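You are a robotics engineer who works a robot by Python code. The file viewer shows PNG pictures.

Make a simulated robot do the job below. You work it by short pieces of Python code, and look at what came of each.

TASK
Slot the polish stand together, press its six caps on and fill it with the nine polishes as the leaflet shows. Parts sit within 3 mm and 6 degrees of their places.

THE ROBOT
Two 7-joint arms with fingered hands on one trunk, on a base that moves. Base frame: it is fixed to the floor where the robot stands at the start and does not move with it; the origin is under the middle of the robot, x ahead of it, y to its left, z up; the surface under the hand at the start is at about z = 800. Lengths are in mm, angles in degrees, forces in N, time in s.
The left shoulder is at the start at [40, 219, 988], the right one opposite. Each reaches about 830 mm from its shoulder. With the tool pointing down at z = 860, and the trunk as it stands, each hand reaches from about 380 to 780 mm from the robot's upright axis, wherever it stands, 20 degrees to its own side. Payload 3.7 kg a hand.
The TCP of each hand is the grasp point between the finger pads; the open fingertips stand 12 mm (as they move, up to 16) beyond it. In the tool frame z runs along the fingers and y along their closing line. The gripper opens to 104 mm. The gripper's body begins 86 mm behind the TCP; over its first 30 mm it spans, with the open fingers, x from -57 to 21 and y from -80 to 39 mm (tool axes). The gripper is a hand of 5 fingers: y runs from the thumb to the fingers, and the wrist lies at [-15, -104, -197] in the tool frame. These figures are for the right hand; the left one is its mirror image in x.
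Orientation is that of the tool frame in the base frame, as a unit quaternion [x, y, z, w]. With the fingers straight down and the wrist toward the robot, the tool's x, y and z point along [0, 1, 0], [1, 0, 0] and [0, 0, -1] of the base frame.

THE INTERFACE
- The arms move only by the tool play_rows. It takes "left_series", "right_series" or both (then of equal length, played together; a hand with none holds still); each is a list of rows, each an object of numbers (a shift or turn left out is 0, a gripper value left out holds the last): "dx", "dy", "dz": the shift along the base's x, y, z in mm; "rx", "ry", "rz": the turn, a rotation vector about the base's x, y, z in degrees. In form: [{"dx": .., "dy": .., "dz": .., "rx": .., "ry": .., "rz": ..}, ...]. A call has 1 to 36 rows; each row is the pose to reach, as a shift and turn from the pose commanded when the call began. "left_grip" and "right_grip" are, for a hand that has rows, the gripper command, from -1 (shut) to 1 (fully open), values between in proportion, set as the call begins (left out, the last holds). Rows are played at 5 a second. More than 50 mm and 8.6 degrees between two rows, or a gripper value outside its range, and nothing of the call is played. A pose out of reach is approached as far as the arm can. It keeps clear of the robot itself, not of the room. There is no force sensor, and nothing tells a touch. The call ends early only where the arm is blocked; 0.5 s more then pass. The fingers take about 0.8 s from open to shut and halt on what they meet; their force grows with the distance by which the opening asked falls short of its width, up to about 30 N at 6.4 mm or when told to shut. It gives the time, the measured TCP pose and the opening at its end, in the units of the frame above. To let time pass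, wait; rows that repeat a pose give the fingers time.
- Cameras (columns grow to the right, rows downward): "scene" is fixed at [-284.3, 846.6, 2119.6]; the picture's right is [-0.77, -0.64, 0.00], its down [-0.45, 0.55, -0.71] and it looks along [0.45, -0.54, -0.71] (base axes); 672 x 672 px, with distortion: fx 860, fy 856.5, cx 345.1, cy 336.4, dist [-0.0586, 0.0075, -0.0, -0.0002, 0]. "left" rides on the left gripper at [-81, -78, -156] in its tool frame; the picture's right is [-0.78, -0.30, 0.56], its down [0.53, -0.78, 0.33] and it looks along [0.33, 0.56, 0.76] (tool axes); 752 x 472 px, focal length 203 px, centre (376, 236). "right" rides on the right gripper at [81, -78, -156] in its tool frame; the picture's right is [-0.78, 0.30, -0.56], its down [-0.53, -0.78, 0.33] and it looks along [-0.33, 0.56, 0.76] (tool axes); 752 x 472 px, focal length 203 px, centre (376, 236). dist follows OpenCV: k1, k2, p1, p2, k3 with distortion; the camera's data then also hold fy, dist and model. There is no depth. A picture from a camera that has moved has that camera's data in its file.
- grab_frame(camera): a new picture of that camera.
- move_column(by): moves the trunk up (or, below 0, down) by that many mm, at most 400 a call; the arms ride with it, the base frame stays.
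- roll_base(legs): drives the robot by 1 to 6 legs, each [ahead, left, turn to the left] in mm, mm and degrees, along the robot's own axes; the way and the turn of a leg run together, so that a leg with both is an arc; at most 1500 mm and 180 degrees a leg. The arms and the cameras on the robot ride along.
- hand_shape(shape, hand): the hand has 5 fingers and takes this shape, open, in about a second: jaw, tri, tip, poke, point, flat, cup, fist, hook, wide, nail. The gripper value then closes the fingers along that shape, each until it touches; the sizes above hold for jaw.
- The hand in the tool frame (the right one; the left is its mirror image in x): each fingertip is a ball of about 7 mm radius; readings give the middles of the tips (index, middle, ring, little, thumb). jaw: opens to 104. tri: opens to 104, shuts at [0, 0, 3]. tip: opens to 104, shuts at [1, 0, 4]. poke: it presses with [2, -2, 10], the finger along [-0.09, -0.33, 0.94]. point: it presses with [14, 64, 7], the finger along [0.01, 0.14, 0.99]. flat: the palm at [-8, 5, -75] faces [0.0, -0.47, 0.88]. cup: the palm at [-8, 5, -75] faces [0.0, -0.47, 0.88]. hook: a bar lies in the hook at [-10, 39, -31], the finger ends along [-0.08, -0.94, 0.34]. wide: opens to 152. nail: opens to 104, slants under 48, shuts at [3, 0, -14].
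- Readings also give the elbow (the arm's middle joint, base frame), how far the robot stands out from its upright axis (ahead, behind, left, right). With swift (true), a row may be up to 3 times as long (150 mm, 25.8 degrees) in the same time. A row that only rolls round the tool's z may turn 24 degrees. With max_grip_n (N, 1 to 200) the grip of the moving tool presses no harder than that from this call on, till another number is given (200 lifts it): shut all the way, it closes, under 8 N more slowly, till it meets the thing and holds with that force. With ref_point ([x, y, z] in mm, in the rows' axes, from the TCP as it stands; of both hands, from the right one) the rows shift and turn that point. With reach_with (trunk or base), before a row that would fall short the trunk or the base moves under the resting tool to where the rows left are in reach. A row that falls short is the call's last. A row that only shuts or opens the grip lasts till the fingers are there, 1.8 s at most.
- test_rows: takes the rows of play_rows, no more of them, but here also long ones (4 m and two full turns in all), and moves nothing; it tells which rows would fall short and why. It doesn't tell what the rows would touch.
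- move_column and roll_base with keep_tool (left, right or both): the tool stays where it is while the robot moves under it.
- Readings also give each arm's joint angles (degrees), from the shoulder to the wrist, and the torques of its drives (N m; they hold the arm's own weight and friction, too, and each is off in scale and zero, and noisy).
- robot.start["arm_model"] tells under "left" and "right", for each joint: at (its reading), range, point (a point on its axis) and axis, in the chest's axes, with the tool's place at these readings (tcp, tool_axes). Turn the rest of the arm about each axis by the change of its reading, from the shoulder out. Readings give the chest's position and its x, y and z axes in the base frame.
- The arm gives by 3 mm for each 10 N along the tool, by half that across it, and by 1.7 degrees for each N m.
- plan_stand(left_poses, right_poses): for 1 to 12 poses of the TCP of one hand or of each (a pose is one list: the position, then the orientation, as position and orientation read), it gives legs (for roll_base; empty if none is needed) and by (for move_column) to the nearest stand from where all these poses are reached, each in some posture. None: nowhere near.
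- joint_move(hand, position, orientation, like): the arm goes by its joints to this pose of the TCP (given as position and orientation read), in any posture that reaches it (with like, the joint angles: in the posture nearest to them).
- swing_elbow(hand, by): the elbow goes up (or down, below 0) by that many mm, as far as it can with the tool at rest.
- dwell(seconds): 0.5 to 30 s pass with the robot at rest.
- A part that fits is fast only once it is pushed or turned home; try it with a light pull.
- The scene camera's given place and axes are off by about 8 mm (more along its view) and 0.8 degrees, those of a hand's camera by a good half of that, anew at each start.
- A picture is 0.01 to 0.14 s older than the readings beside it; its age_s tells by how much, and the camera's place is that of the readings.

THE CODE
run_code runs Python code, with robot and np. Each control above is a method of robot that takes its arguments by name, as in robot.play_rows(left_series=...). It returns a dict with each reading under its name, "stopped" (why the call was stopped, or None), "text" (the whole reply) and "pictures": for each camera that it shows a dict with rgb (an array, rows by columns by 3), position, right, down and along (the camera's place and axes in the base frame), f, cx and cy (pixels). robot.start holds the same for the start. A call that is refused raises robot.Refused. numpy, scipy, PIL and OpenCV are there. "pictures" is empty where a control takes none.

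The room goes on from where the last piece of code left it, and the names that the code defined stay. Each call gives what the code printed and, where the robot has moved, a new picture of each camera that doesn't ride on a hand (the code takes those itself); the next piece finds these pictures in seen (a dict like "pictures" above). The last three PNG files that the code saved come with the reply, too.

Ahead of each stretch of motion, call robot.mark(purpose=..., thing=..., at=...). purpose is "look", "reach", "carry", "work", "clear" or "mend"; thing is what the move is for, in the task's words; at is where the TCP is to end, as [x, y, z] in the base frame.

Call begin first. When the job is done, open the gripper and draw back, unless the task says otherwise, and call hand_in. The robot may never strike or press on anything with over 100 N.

Request:
begin()

```text
The code runs in /workdir/runs/start0.
time_s: 0.0
left_position: [482.7, 105.1, 1032.7]
left_orientation: [0.707, 0.707, 0.001, -0.001]
left_width: 103.5
left_shape: jaw
left_fingertips: [[-6.2, 58.1, 3.8], [9.8, 59.1, 4.9], [27.3, 59.3, 0.4], [43.3, 56.2, -18.3], [-0.2, -59.0, 2.6]]
left_joint angles: [99.1, 25.9, -53.3, 98.9, 66.6, -115.2, 59.5]
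left_joint torques: [13.33, 0.89, 5.28, -1.67, -0.92, 0.44, 0.3]
left_elbow: [325.1, 341.9, 1043.5]
right_position: [393.0, -296.8, 1103.0]
right_orientation: [0.707, 0.707, 0.0, -0.001]
right_width: 103.5
right_shape: jaw
right_fingertips: [[5.9, 57.8, 3.0], [-10.6, 59.3, 3.0], [-27.4, 58.9, 0.0], [-42.9, 56.8, -18.8], [0.9, -59.1, 1.7]]
right_joint angles: [116.3, 58.1, -56.3, 103.5, -89.9, 115.2, -136.2]
right_joint torques: [9.32, -4.0, 4.48, -2.35, -0.39, -0.56, 0.12]
right_elbow: [197.5, -476.6, 1076.4]
trunk travel left (down, up): [-225.0, 246.0]
robot x, y, heading: [4.2, -1.8, -0.1]
stands out: [559.0, 428.0, 418.0, 557.0]
chest position: [1.3, -0.6, 986.7]
chest axes: [[1.0, 0.0, -0.0013], [0.0, 1.0, 0.0009], [0.0013, -0.0009, 1.0]]
at 0 s; pictures: scene
```

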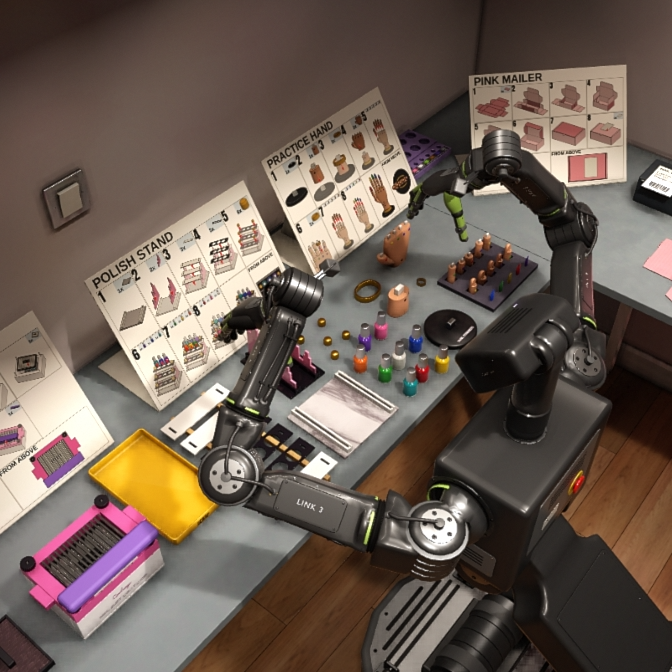

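```python
from PIL import Image
import cv2, json, os
print(robot.start.keys())
print(robot.start['arm_model'])
def save(p, name, scale=1):
    im=Image.fromarray(p['rgb'])
    if scale!=1: im=im.resize((int(im.width*scale),int(im.height*scale)),Image.LANCZOS)
    im.save(name)
L0=robot.grab_frame(camera='left'); R0=robot.grab_frame(camera='right'); S0=robot.grab_frame(camera='scene')
print(L0['text'])
for r,c in ((L0,'left'),(R0,'right'),(S0,'scene')):
    p=r['pictures'][c]
    print({k:v for k,v in p.items() if k!='rgb'})
save(L0['pictures']['left'],'l0.png',2)
save(R0['pictures']['right'],'r0.png',2)
save(S0['pictures']['scene'],'s0.png',2)
```

```text
dict_keys(['stopped', 'text', 'time_s', 'left_position', 'left_orientation', 'left_width', 'left_shape', 'left_fingertips', 'left_joint angles', 'left_joint torques', 'left_elbow', 'right_position', 'right_orientation', 'right_width', 'right_shape', 'right_fingertips', 'right_joint angles', 'right_joint torques', 'right_elbow', 'trunk travel left (down, up)', 'robot x, y, heading', 'stands out', 'chest position', 'chest axes', 'pictures', 'arm_model'])
{'left': {'at': [99.1, 25.89, -53.27, 98.93, 66.59, -115.2, 59.54], 'range': [[-66.0, 170.0], [-23.0, 147.0], [-147.0, 147.0], [2.0, 144.0], [-164.0, 164.0], [-115.0, 115.0], [-172.0, 172.0]], 'point': [[38.8, 151.5, 0.5], [38.8, 220.1, 0.4], [123.3, 261.6, 14.0], [325.5, 344.2, 58.7], [354.0, 277.5, 121.4], [375.8, 122.4, 244.2], [409.0, 122.3, 200.3]], 'axis': [[0.0, -1.0, 0.0009], [-0.1594, 0.0009, 0.9872], [-0.8882, -0.4367, -0.143], [0.3856, -0.5388, -0.749], [-0.1092, 0.7794, -0.6169], [-0.6876, -0.5074, -0.5193], [-0.603, 0.0007, 0.7977]], 'slides': [False, False, False, False, False, False, False], 'tcp': [480.5, 107.2, 47.1], 'tool_axes': [[0.0, 1.0, -0.0009], [1.0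, 0.0, 0.0015], [0.0015, -0.0009, -1.0]]}, 'right': {'at': [116.26, 58.11, -56.25, 103.54, -89.94, 115.18, -136.23], 'range': [[-66.0, 170.0], [-23.0, 147.0], [-147.0, 147.0], [2.0, 144.0], [-164.0, 164.0], [-115.0, 115.0], [-172.0, 172.0]], 'point': [[38.8, -149.7, 0.8], [38.8, -218.2, 0.8], [83.8, -299.0, 23.2], [196.7, -478.7, 91.6], [232.5, -434.4, 168.7], [285.2, -309.6, 314.6], [318.4, -309.7, 270.8]], 'axis': [[0.0, -1.0, 0.0009], [0.4436, -0.0008, -0.8962], [0.4735, -0.8488, 0.2351], [-0.7916, -0.293, 0.5363], [0.2647, 0.6266, 0.733], [-0.5517, 0.7218, -0.4178], [0.6031, -0.0008, -0.7976]], 'slides': [False, False, False, False, False, False, False], 'tcp': [390.0, -294.8, 117.5], 'tool_axes': [[0.0001, 1.0, -0.0009], [1.0, -0.0001, 0.0016], [0.0016, -0.0009, -1.0]]}}
taken
{'position': array([ 406.4,   23.8, 1188.3]), 'right': array([-0.2972, -0.7766, -0.5555]), 'down': array([-0.7771,  0.5348, -0.3319]), 'along': array([ 0.5548,  0.3331, -0.7624]), 'f': 202.6, 'cx': 376.0, 'cy': 236.0, 'age_s': 0.102}
{'position': array([ 314.6, -215.3, 1260.4]), 'right': array([ 0.2983, -0.7763,  0.5553]), 'down': array([-0.7762, -0.5359, -0.3323]), 'along': array([ 0.5556, -0.3319, -0.7624]), 'f': 202.6, 'cx': 376.0, 'cy': 236.0, 'age_s': 0.099}
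{'position': array([-284.3,  846.6, 2119.6]), 'right': array([-0.7721, -0.6355,  0.    ]), 'down': array([-0.4503,  0.547 , -0.7057]), 'along': array([ 0.4485, -0.5448, -0.7085]), 'f': 860.0, 'cx': 345.1, 'cy': 336.4, 'fy': 856.5, 'dist': array([-0.0586,  0.0075, -0.    , -0.0002,  0.    ]), 'model': 'radial', 'age_s': 0.107}
at 0 s; pictures: l0.png, r0.png, s0.png
```

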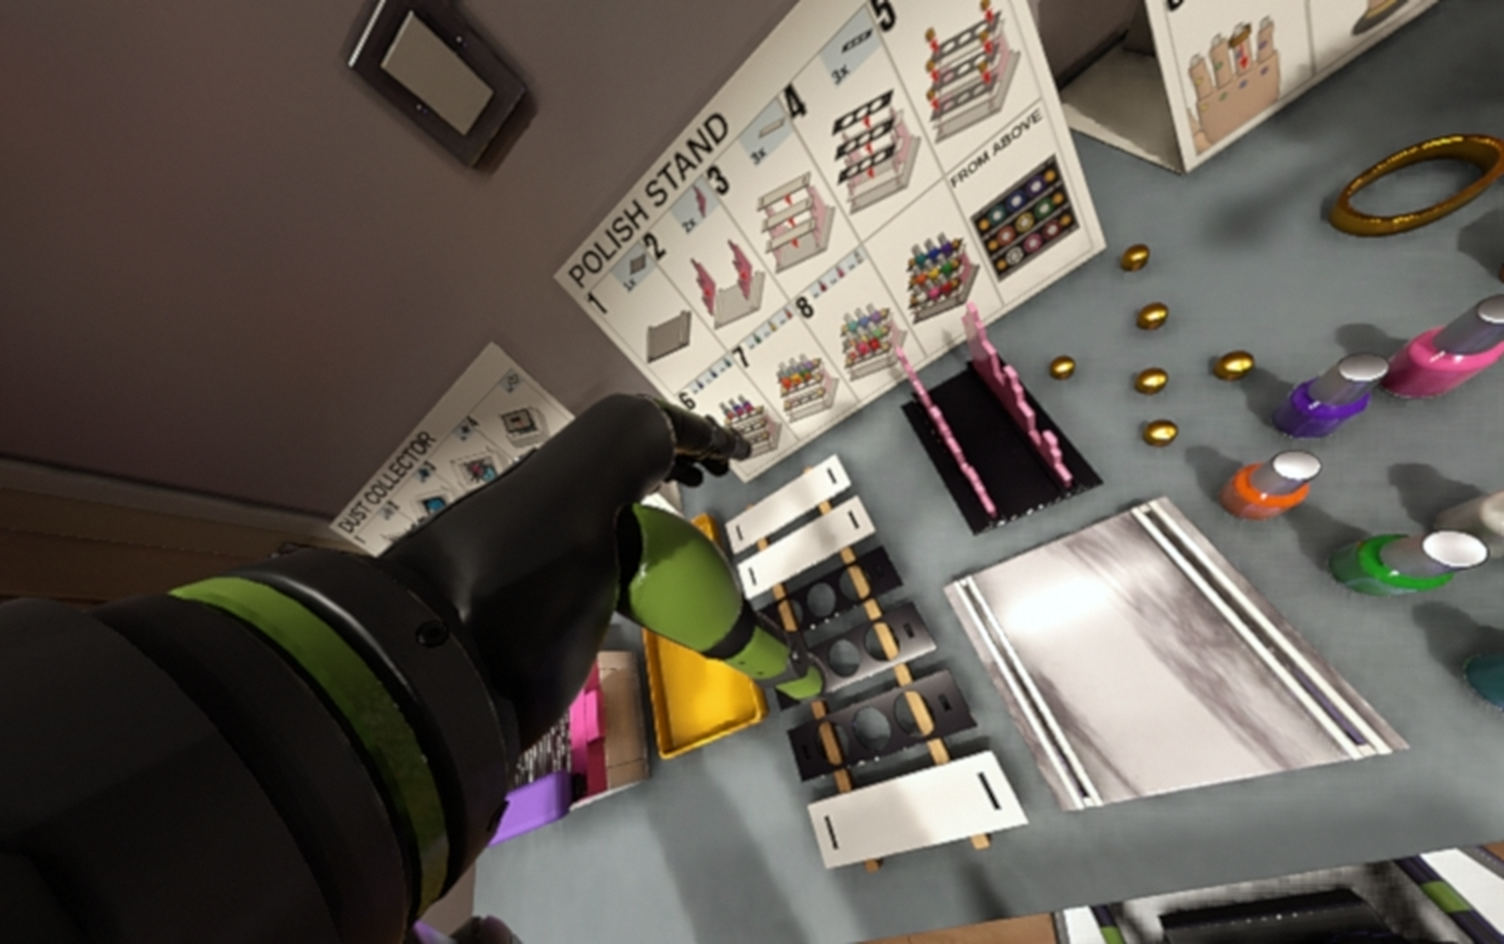

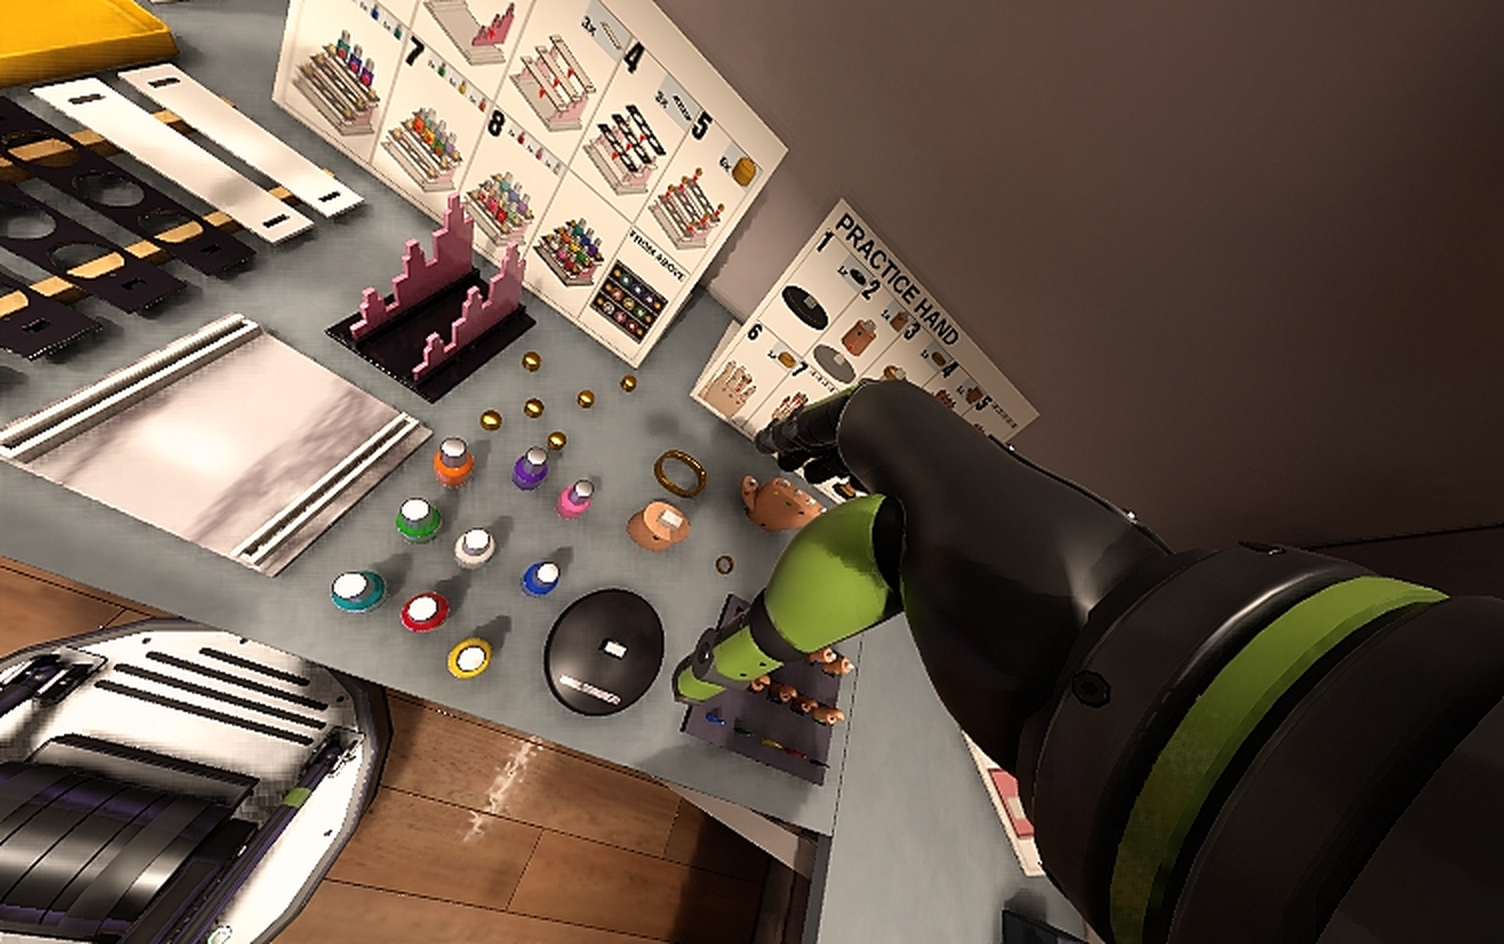

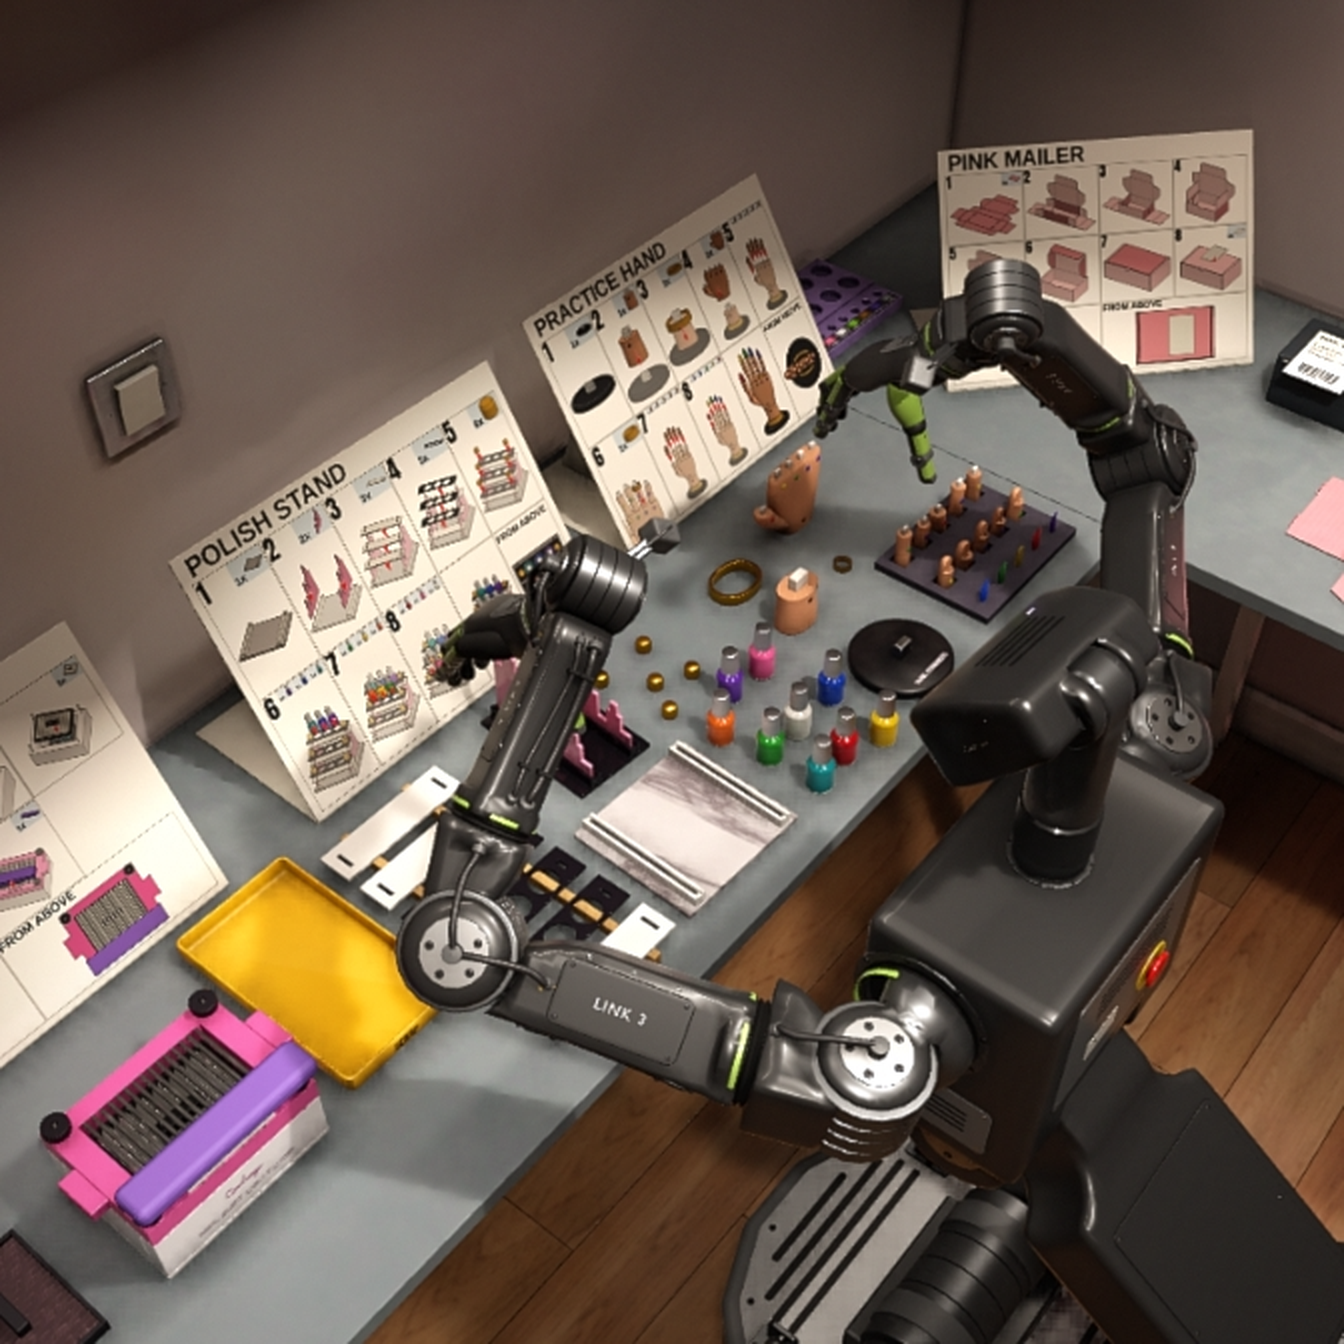

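```python
from scipy.spatial.transform import Rotation as Rot
def ray(p,u,v):
    x=(u-p['cx'])/p['f']; y=(v-p['cy'])/p.get('fy',p['f'])
    if 'dist' in p:
        q=cv2.undistortPoints(np.array([[[x,y]]],float),np.eye(3),np.array(p['dist'],float))[0,0]; x,y=q
    d=p['along']+x*p['right']+y*p['down']; return d/np.linalg.norm(d)
def onz(p,u,v,z):
    d=ray(p,u,v); t=(z-p['position'][2])/d[2]; return p['position']+t*d
def proj(p,P):
    P=np.asarray(P,float); q=P-p['position']
    z=q@p['along']; x=(q@p['right'])/z; y=(q@p['down'])/z
    if 'dist' in p:
        k1,k2,p1,p2,k3=p['dist']; r2=x*x+y*y; s=1+k1*r2+k2*r2*r2+k3*r2**3
        x,y=x*s+2*p1*x*y+p2*(r2+2*x*x), y*s+p1*(r2+2*y*y)+2*p2*x*y
    return np.stack([p['cx']+p['f']*x,p['cy']+p.get('fy',p['f'])*y],-1)
def tri(obs):
    A=np.zeros((3,3)); b=np.zeros(3)
    for p,u,v in obs:
        d=ray(p,u,v); M=np.eye(3)-np.outer(d,d); A+=M; b+=M@p['position']
    X=np.linalg.solve(A,b)
    return X,[np.round(proj(p,X)-np.array([u,v]),1) for p,u,v in obs]
def crop(p,box,name,scale=6):
    im=Image.fromarray(p['rgb']).crop(box); im=im.resize((im.width*scale,im.height*scale),Image.BICUBIC); im.save(name)
l0=L0['pictures']['left']; r0=R0['pictures']['right']; s0=S0['pictures']['scene']
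def rect(p,quad,w,h):
    H=cv2.getPerspectiveTransform(np.float32([[0,0],[w,0],[w,h],[0,h]]),np.float32(quad))
    return cv2.warpPerspective(p['rgb'],H,(w,h),flags=cv2.INTER_CUBIC|cv2.WARP_INVERSE_MAP)
crop(s0,(80,170,300,420),'a.png',6)
crop(l0,(270,0,570,250),'b.png',5)
crop(r0,(130,0,400,200),'c.png',6)
```

```text
at 0 s; pictures: a.png, b.png, c.png
```

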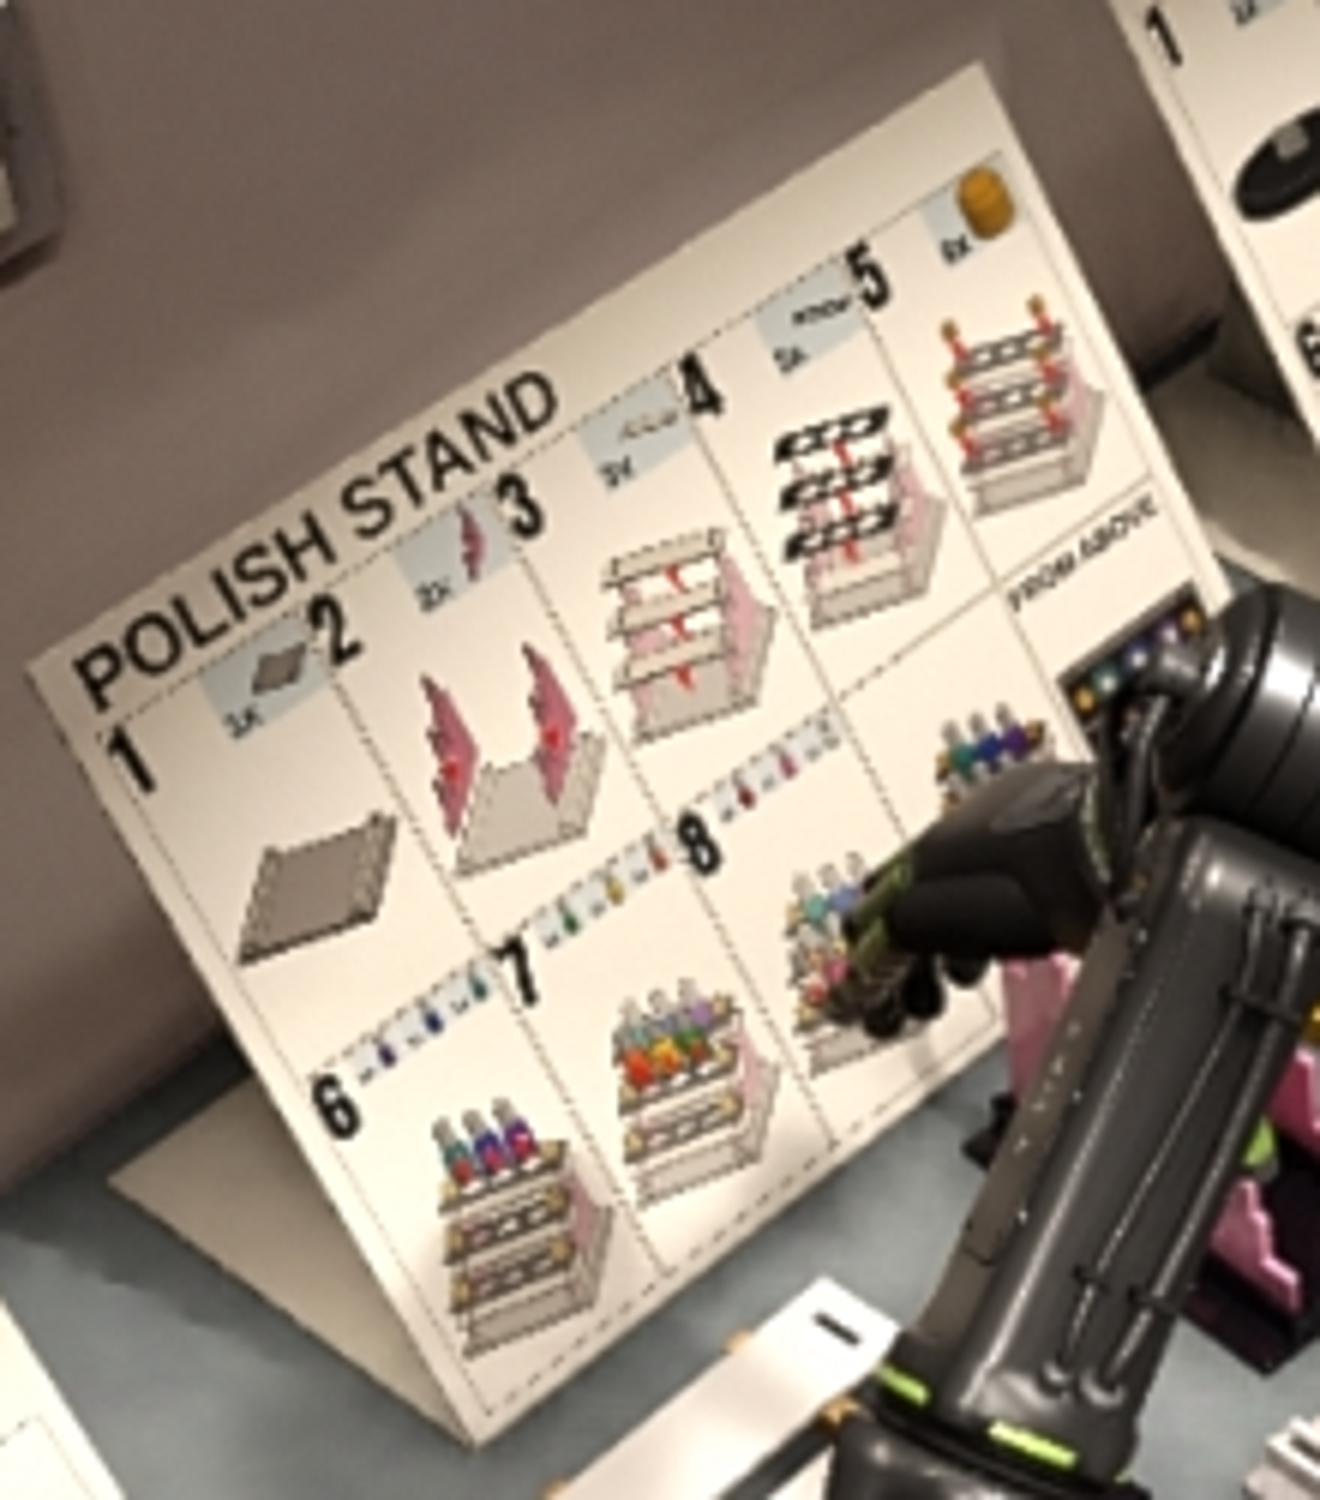

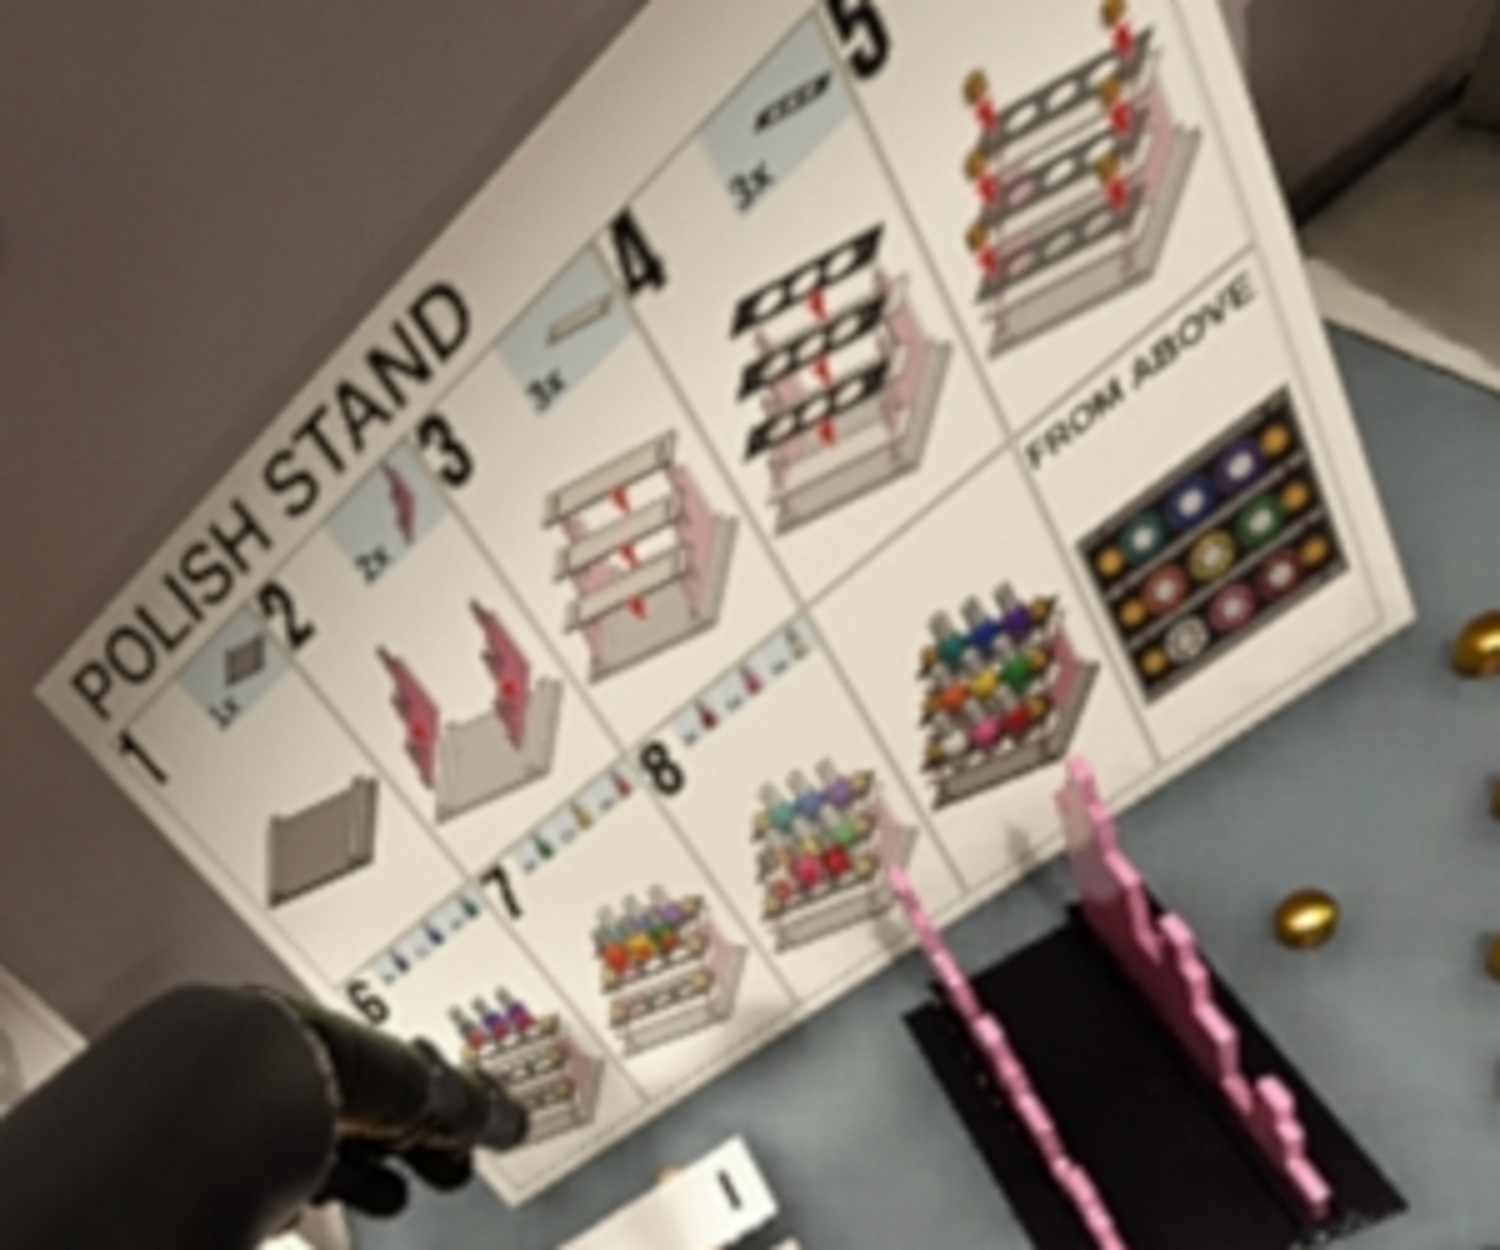

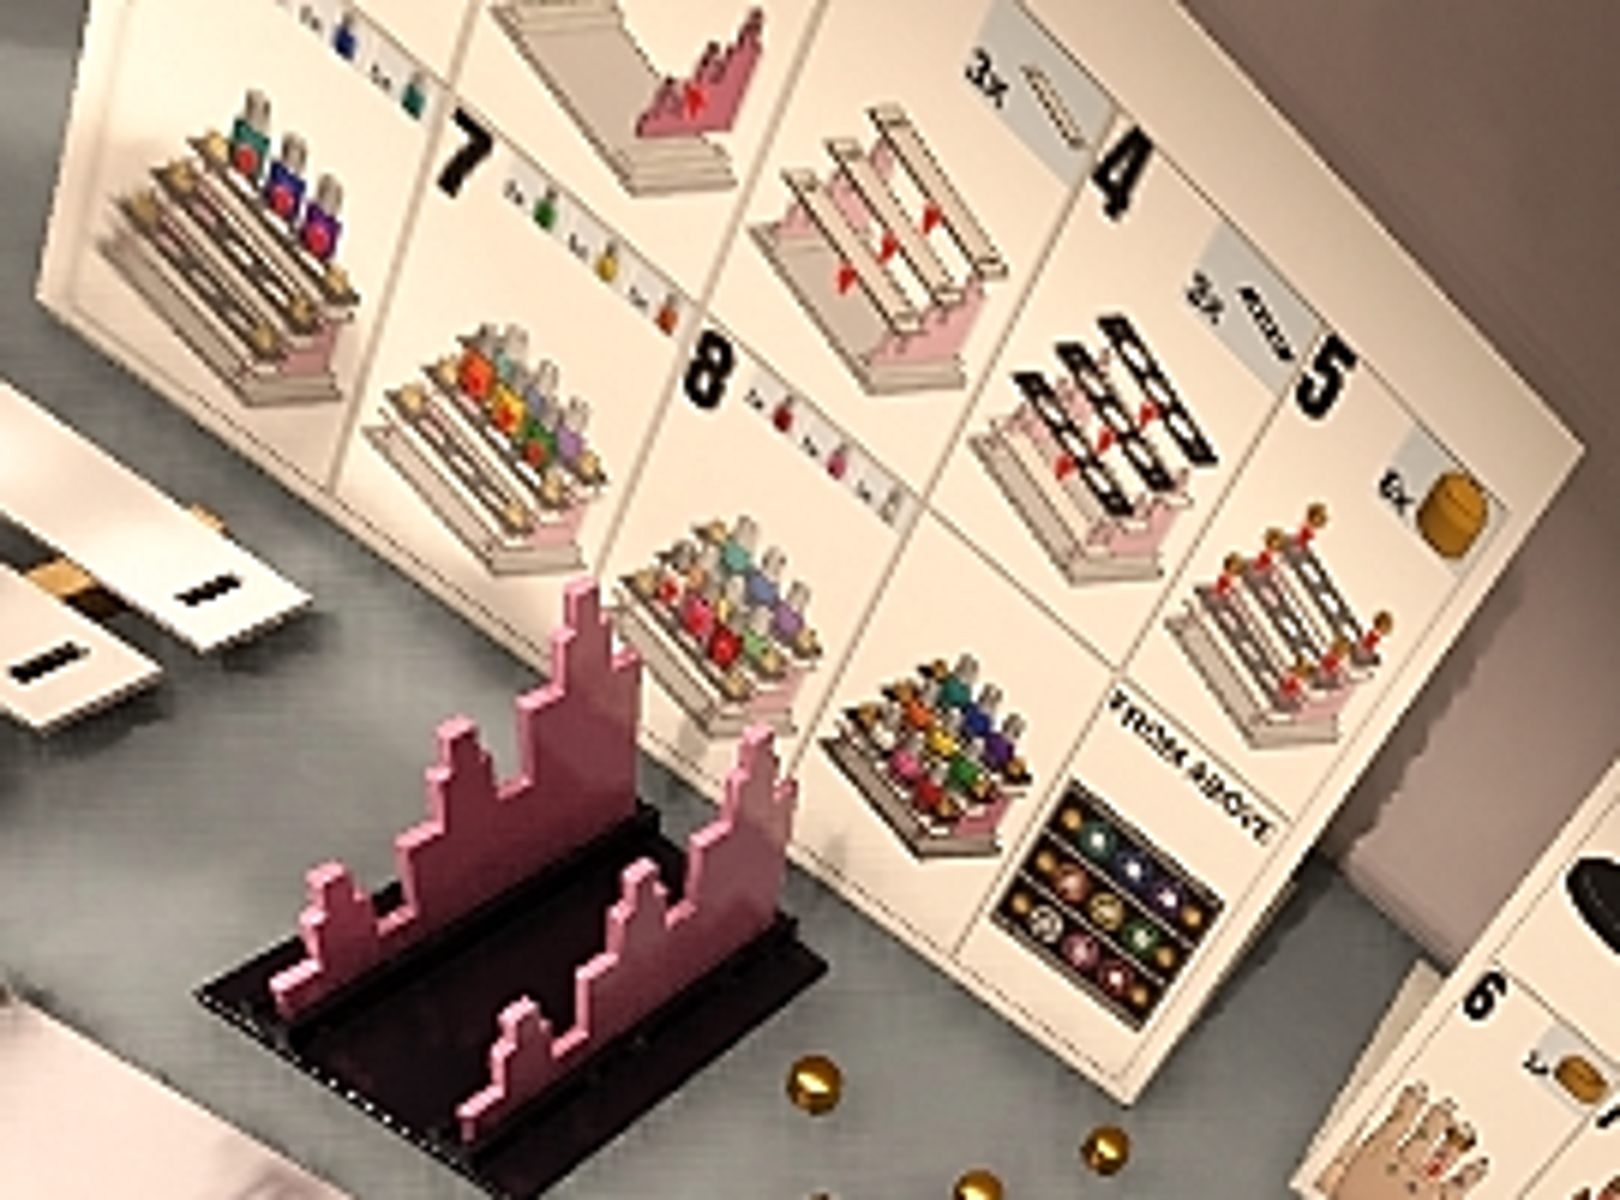

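```python
def ortho(p,x0,x1,y0,y1,z,s=3,grid=50):
    # image: up = +x, left = +y
    H=int((x1-x0)*s); W=int((y1-y0)*s)
    xs=x1-(np.arange(H)+.5)/s; ys=y1-(np.arange(W)+.5)/s
    X,Y=np.meshgrid(xs,ys,indexing='ij')
    P=np.stack([X,Y,np.full_like(X,z)],-1).reshape(-1,3)
    uv=proj(p,P).reshape(H,W,2).astype(np.float32)
    im=cv2.remap(p['rgb'],uv[...,0],uv[...,1],cv2.INTER_CUBIC)
    im=np.ascontiguousarray(im)
    if grid:
        for x in np.arange(np.ceil(x0/grid)*grid,x1,grid):
            r=int((x1-x)*s); cv2.line(im,(0,r),(12,r),(0,255,255),1); cv2.putText(im,str(int(x)),(14,r+4),0,0.45,(0,255,255),1)
            for y in np.arange(np.ceil(y0/grid)*grid,y1,grid):
                c=int((y1-y)*s); cv2.drawMarker(im,(c,r),(0,255,255),cv2.MARKER_CROSS,7,1)
        for y in np.arange(np.ceil(y0/grid)*grid,y1,grid):
            c=int((y1-y)*s); cv2.putText(im,str(int(y)),(c-12,14),0,0.45,(0,255,255),1)
    return im
for p,n in ((l0,'a'),(r0,'b'),(s0,'c')):
    Image.fromarray(ortho(p,220,720,-300,400,800,2)).save(n+'.png')
```

```text
at 0 s; pictures: a.png, b.png, c.png
```

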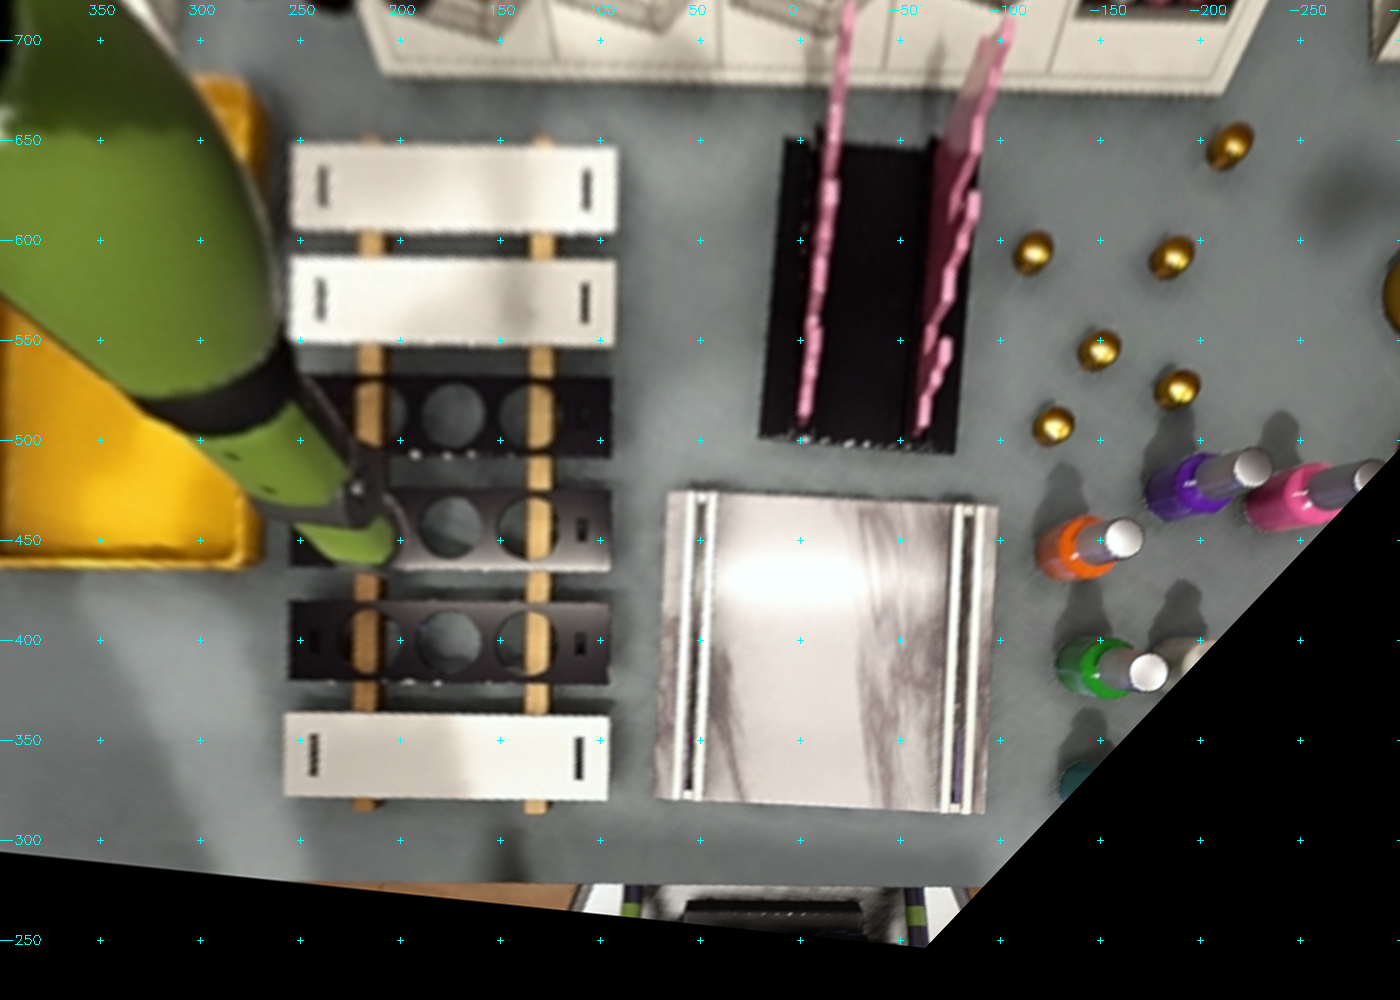

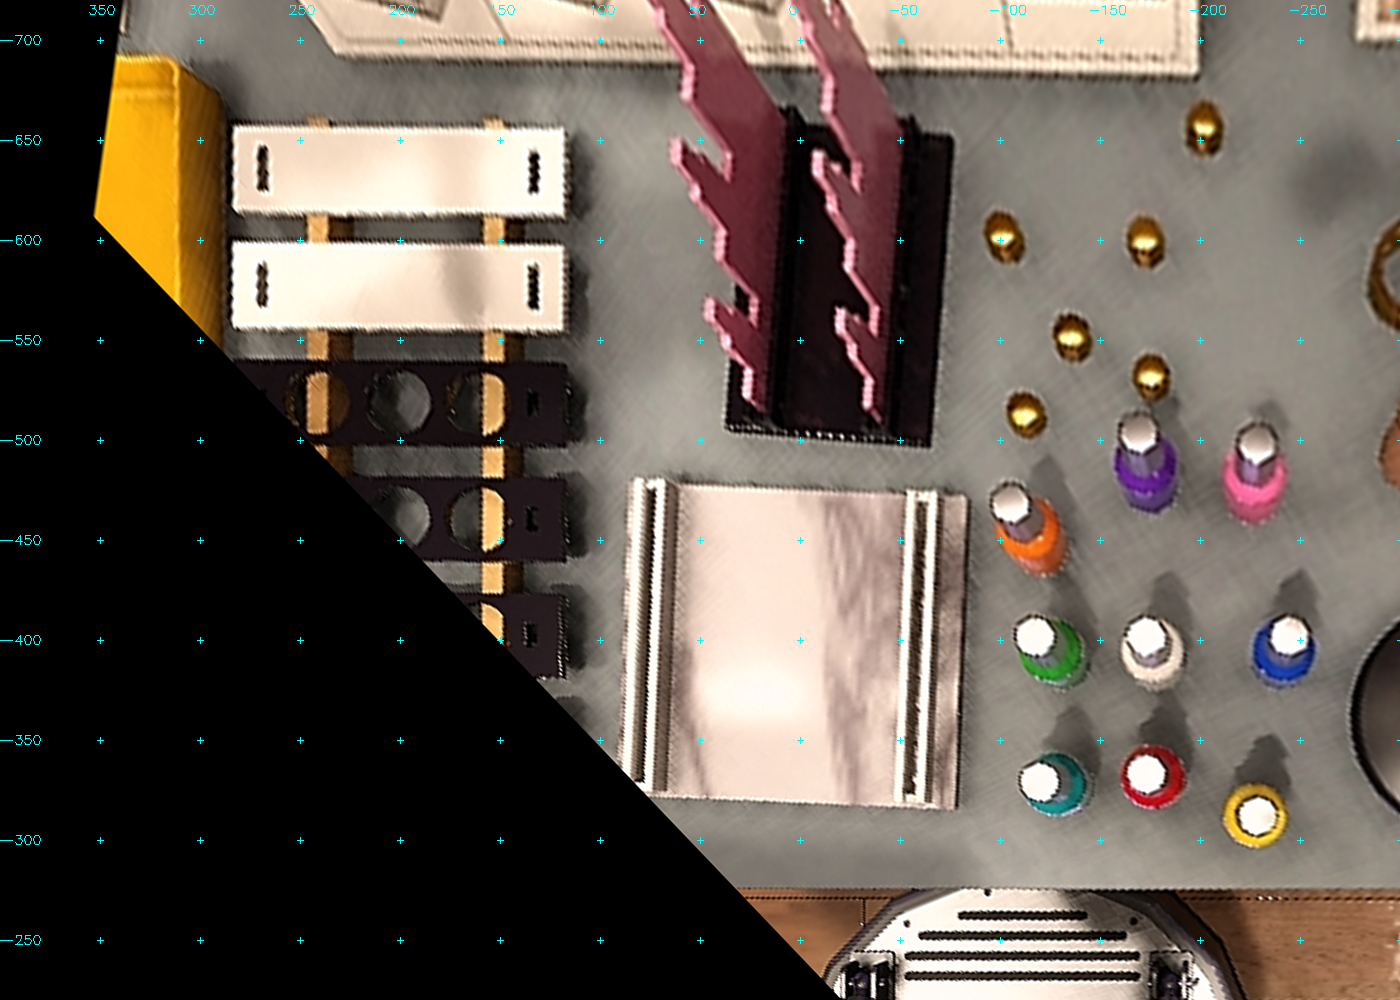

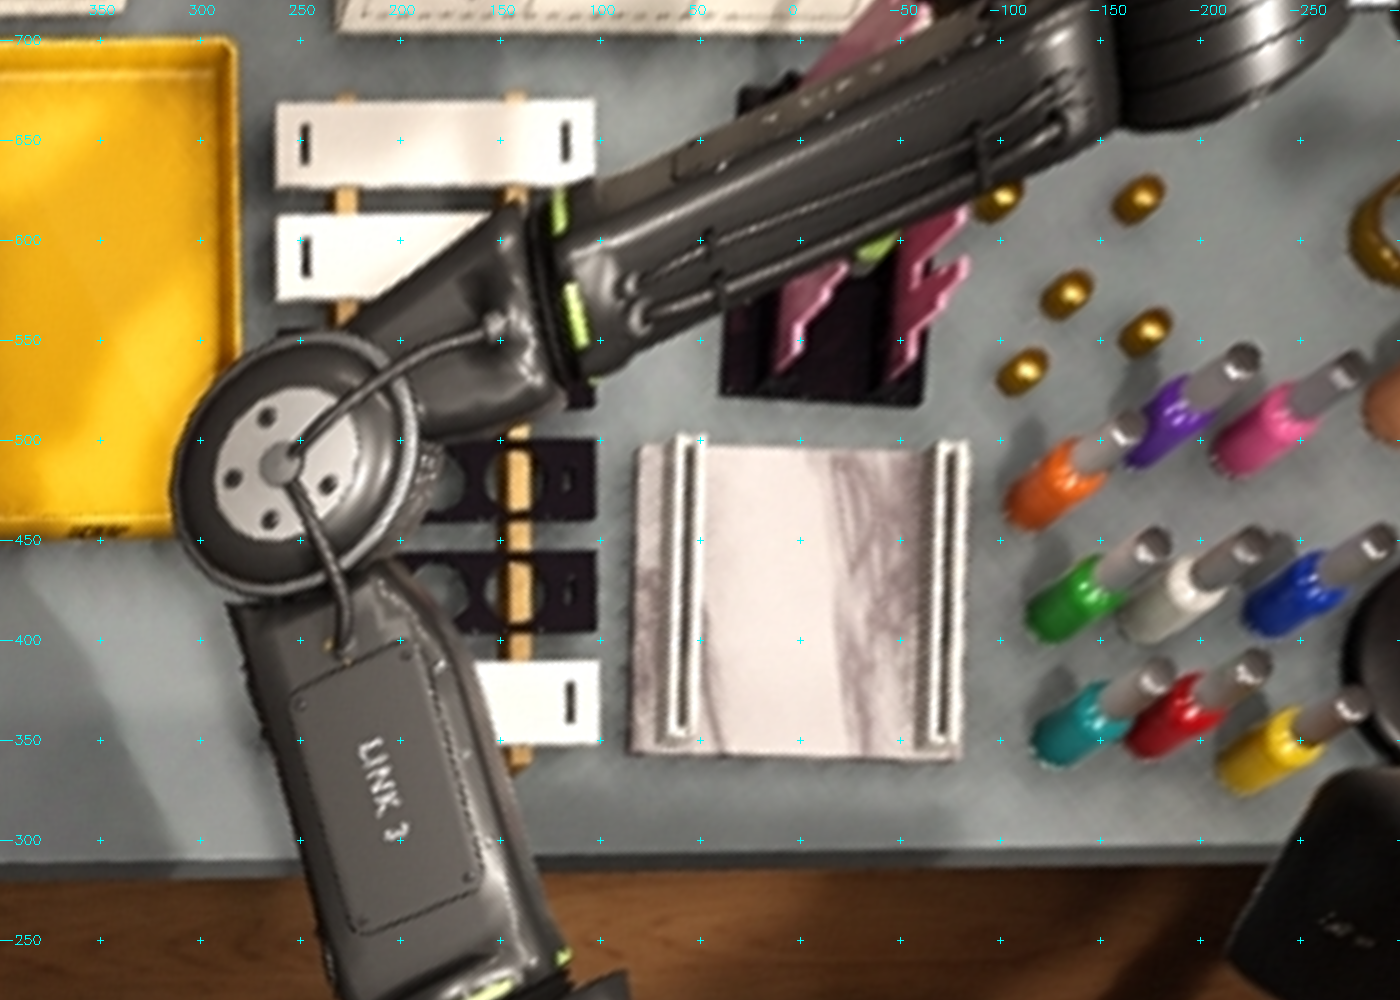

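```python
import time
def zoom(p,box,scale=8,step=10,gamma=1.0,pts=None,lines=None,name=None):
    x0,y0,x1,y1=box
    rgb=p['rgb'] if isinstance(p,dict) else p
    if gamma!=1: rgb=(255*(rgb/255.)**gamma).astype(np.uint8)
    M=np.array([[1/scale,0,x0],[0,1/scale,y0]],float)   # out pixel (i,j) -> u=x0+i/scale
    im=cv2.warpAffine(rgb,M,(int((x1-x0)*scale),int((y1-y0)*scale)),flags=cv2.INTER_CUBIC|cv2.WARP_INVERSE_MAP)
    if step:
        for u in range(int(np.ceil(x0/step)*step),int(x1),step):
            c=int((u-x0)*scale); cv2.line(im,(c,0),(c,8),(0,255,255),1); cv2.putText(im,str(u),(c-12,20),0,0.4,(0,255,255),1)
        for v in range(int(np.ceil(y0/step)*step),int(y1),step):
            r=int((v-y0)*scale); cv2.line(im,(0,r),(8,r),(0,255,255),1); cv2.putText(im,str(v),(10,r+4),0,0.4,(0,255,255),1)
    if pts is not None:
        for q in pts:
            cv2.drawMarker(im,(int(round((q[0]-x0)*scale)),int(round((q[1]-y0)*scale))),(0,255,0),cv2.MARKER_CROSS,9,1)
    if lines is not None:
        for a,b in lines:
            if np.abs(np.r_[a,b]).max()>5000: continue
            cv2.line(im,(int((a[0]-x0)*scale*16),int((a[1]-y0)*scale*16)),(int((b[0]-x0)*scale*16),int((b[1]-y0)*scale*16)),(0,255,0),1,cv2.LINE_AA,4)
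    if name: Image.fromarray(im).save(name)
    return im
zoom(r0,(155,90,275,210),10,name='a.png',gamma=0.7)
zoom(r0,(0,145,225,295),7,name='b.png')
zoom(l0,(460,235,715,415),6,name='c.png')
```

```text
at 0 s; pictures: a.png, b.png, c.png
```

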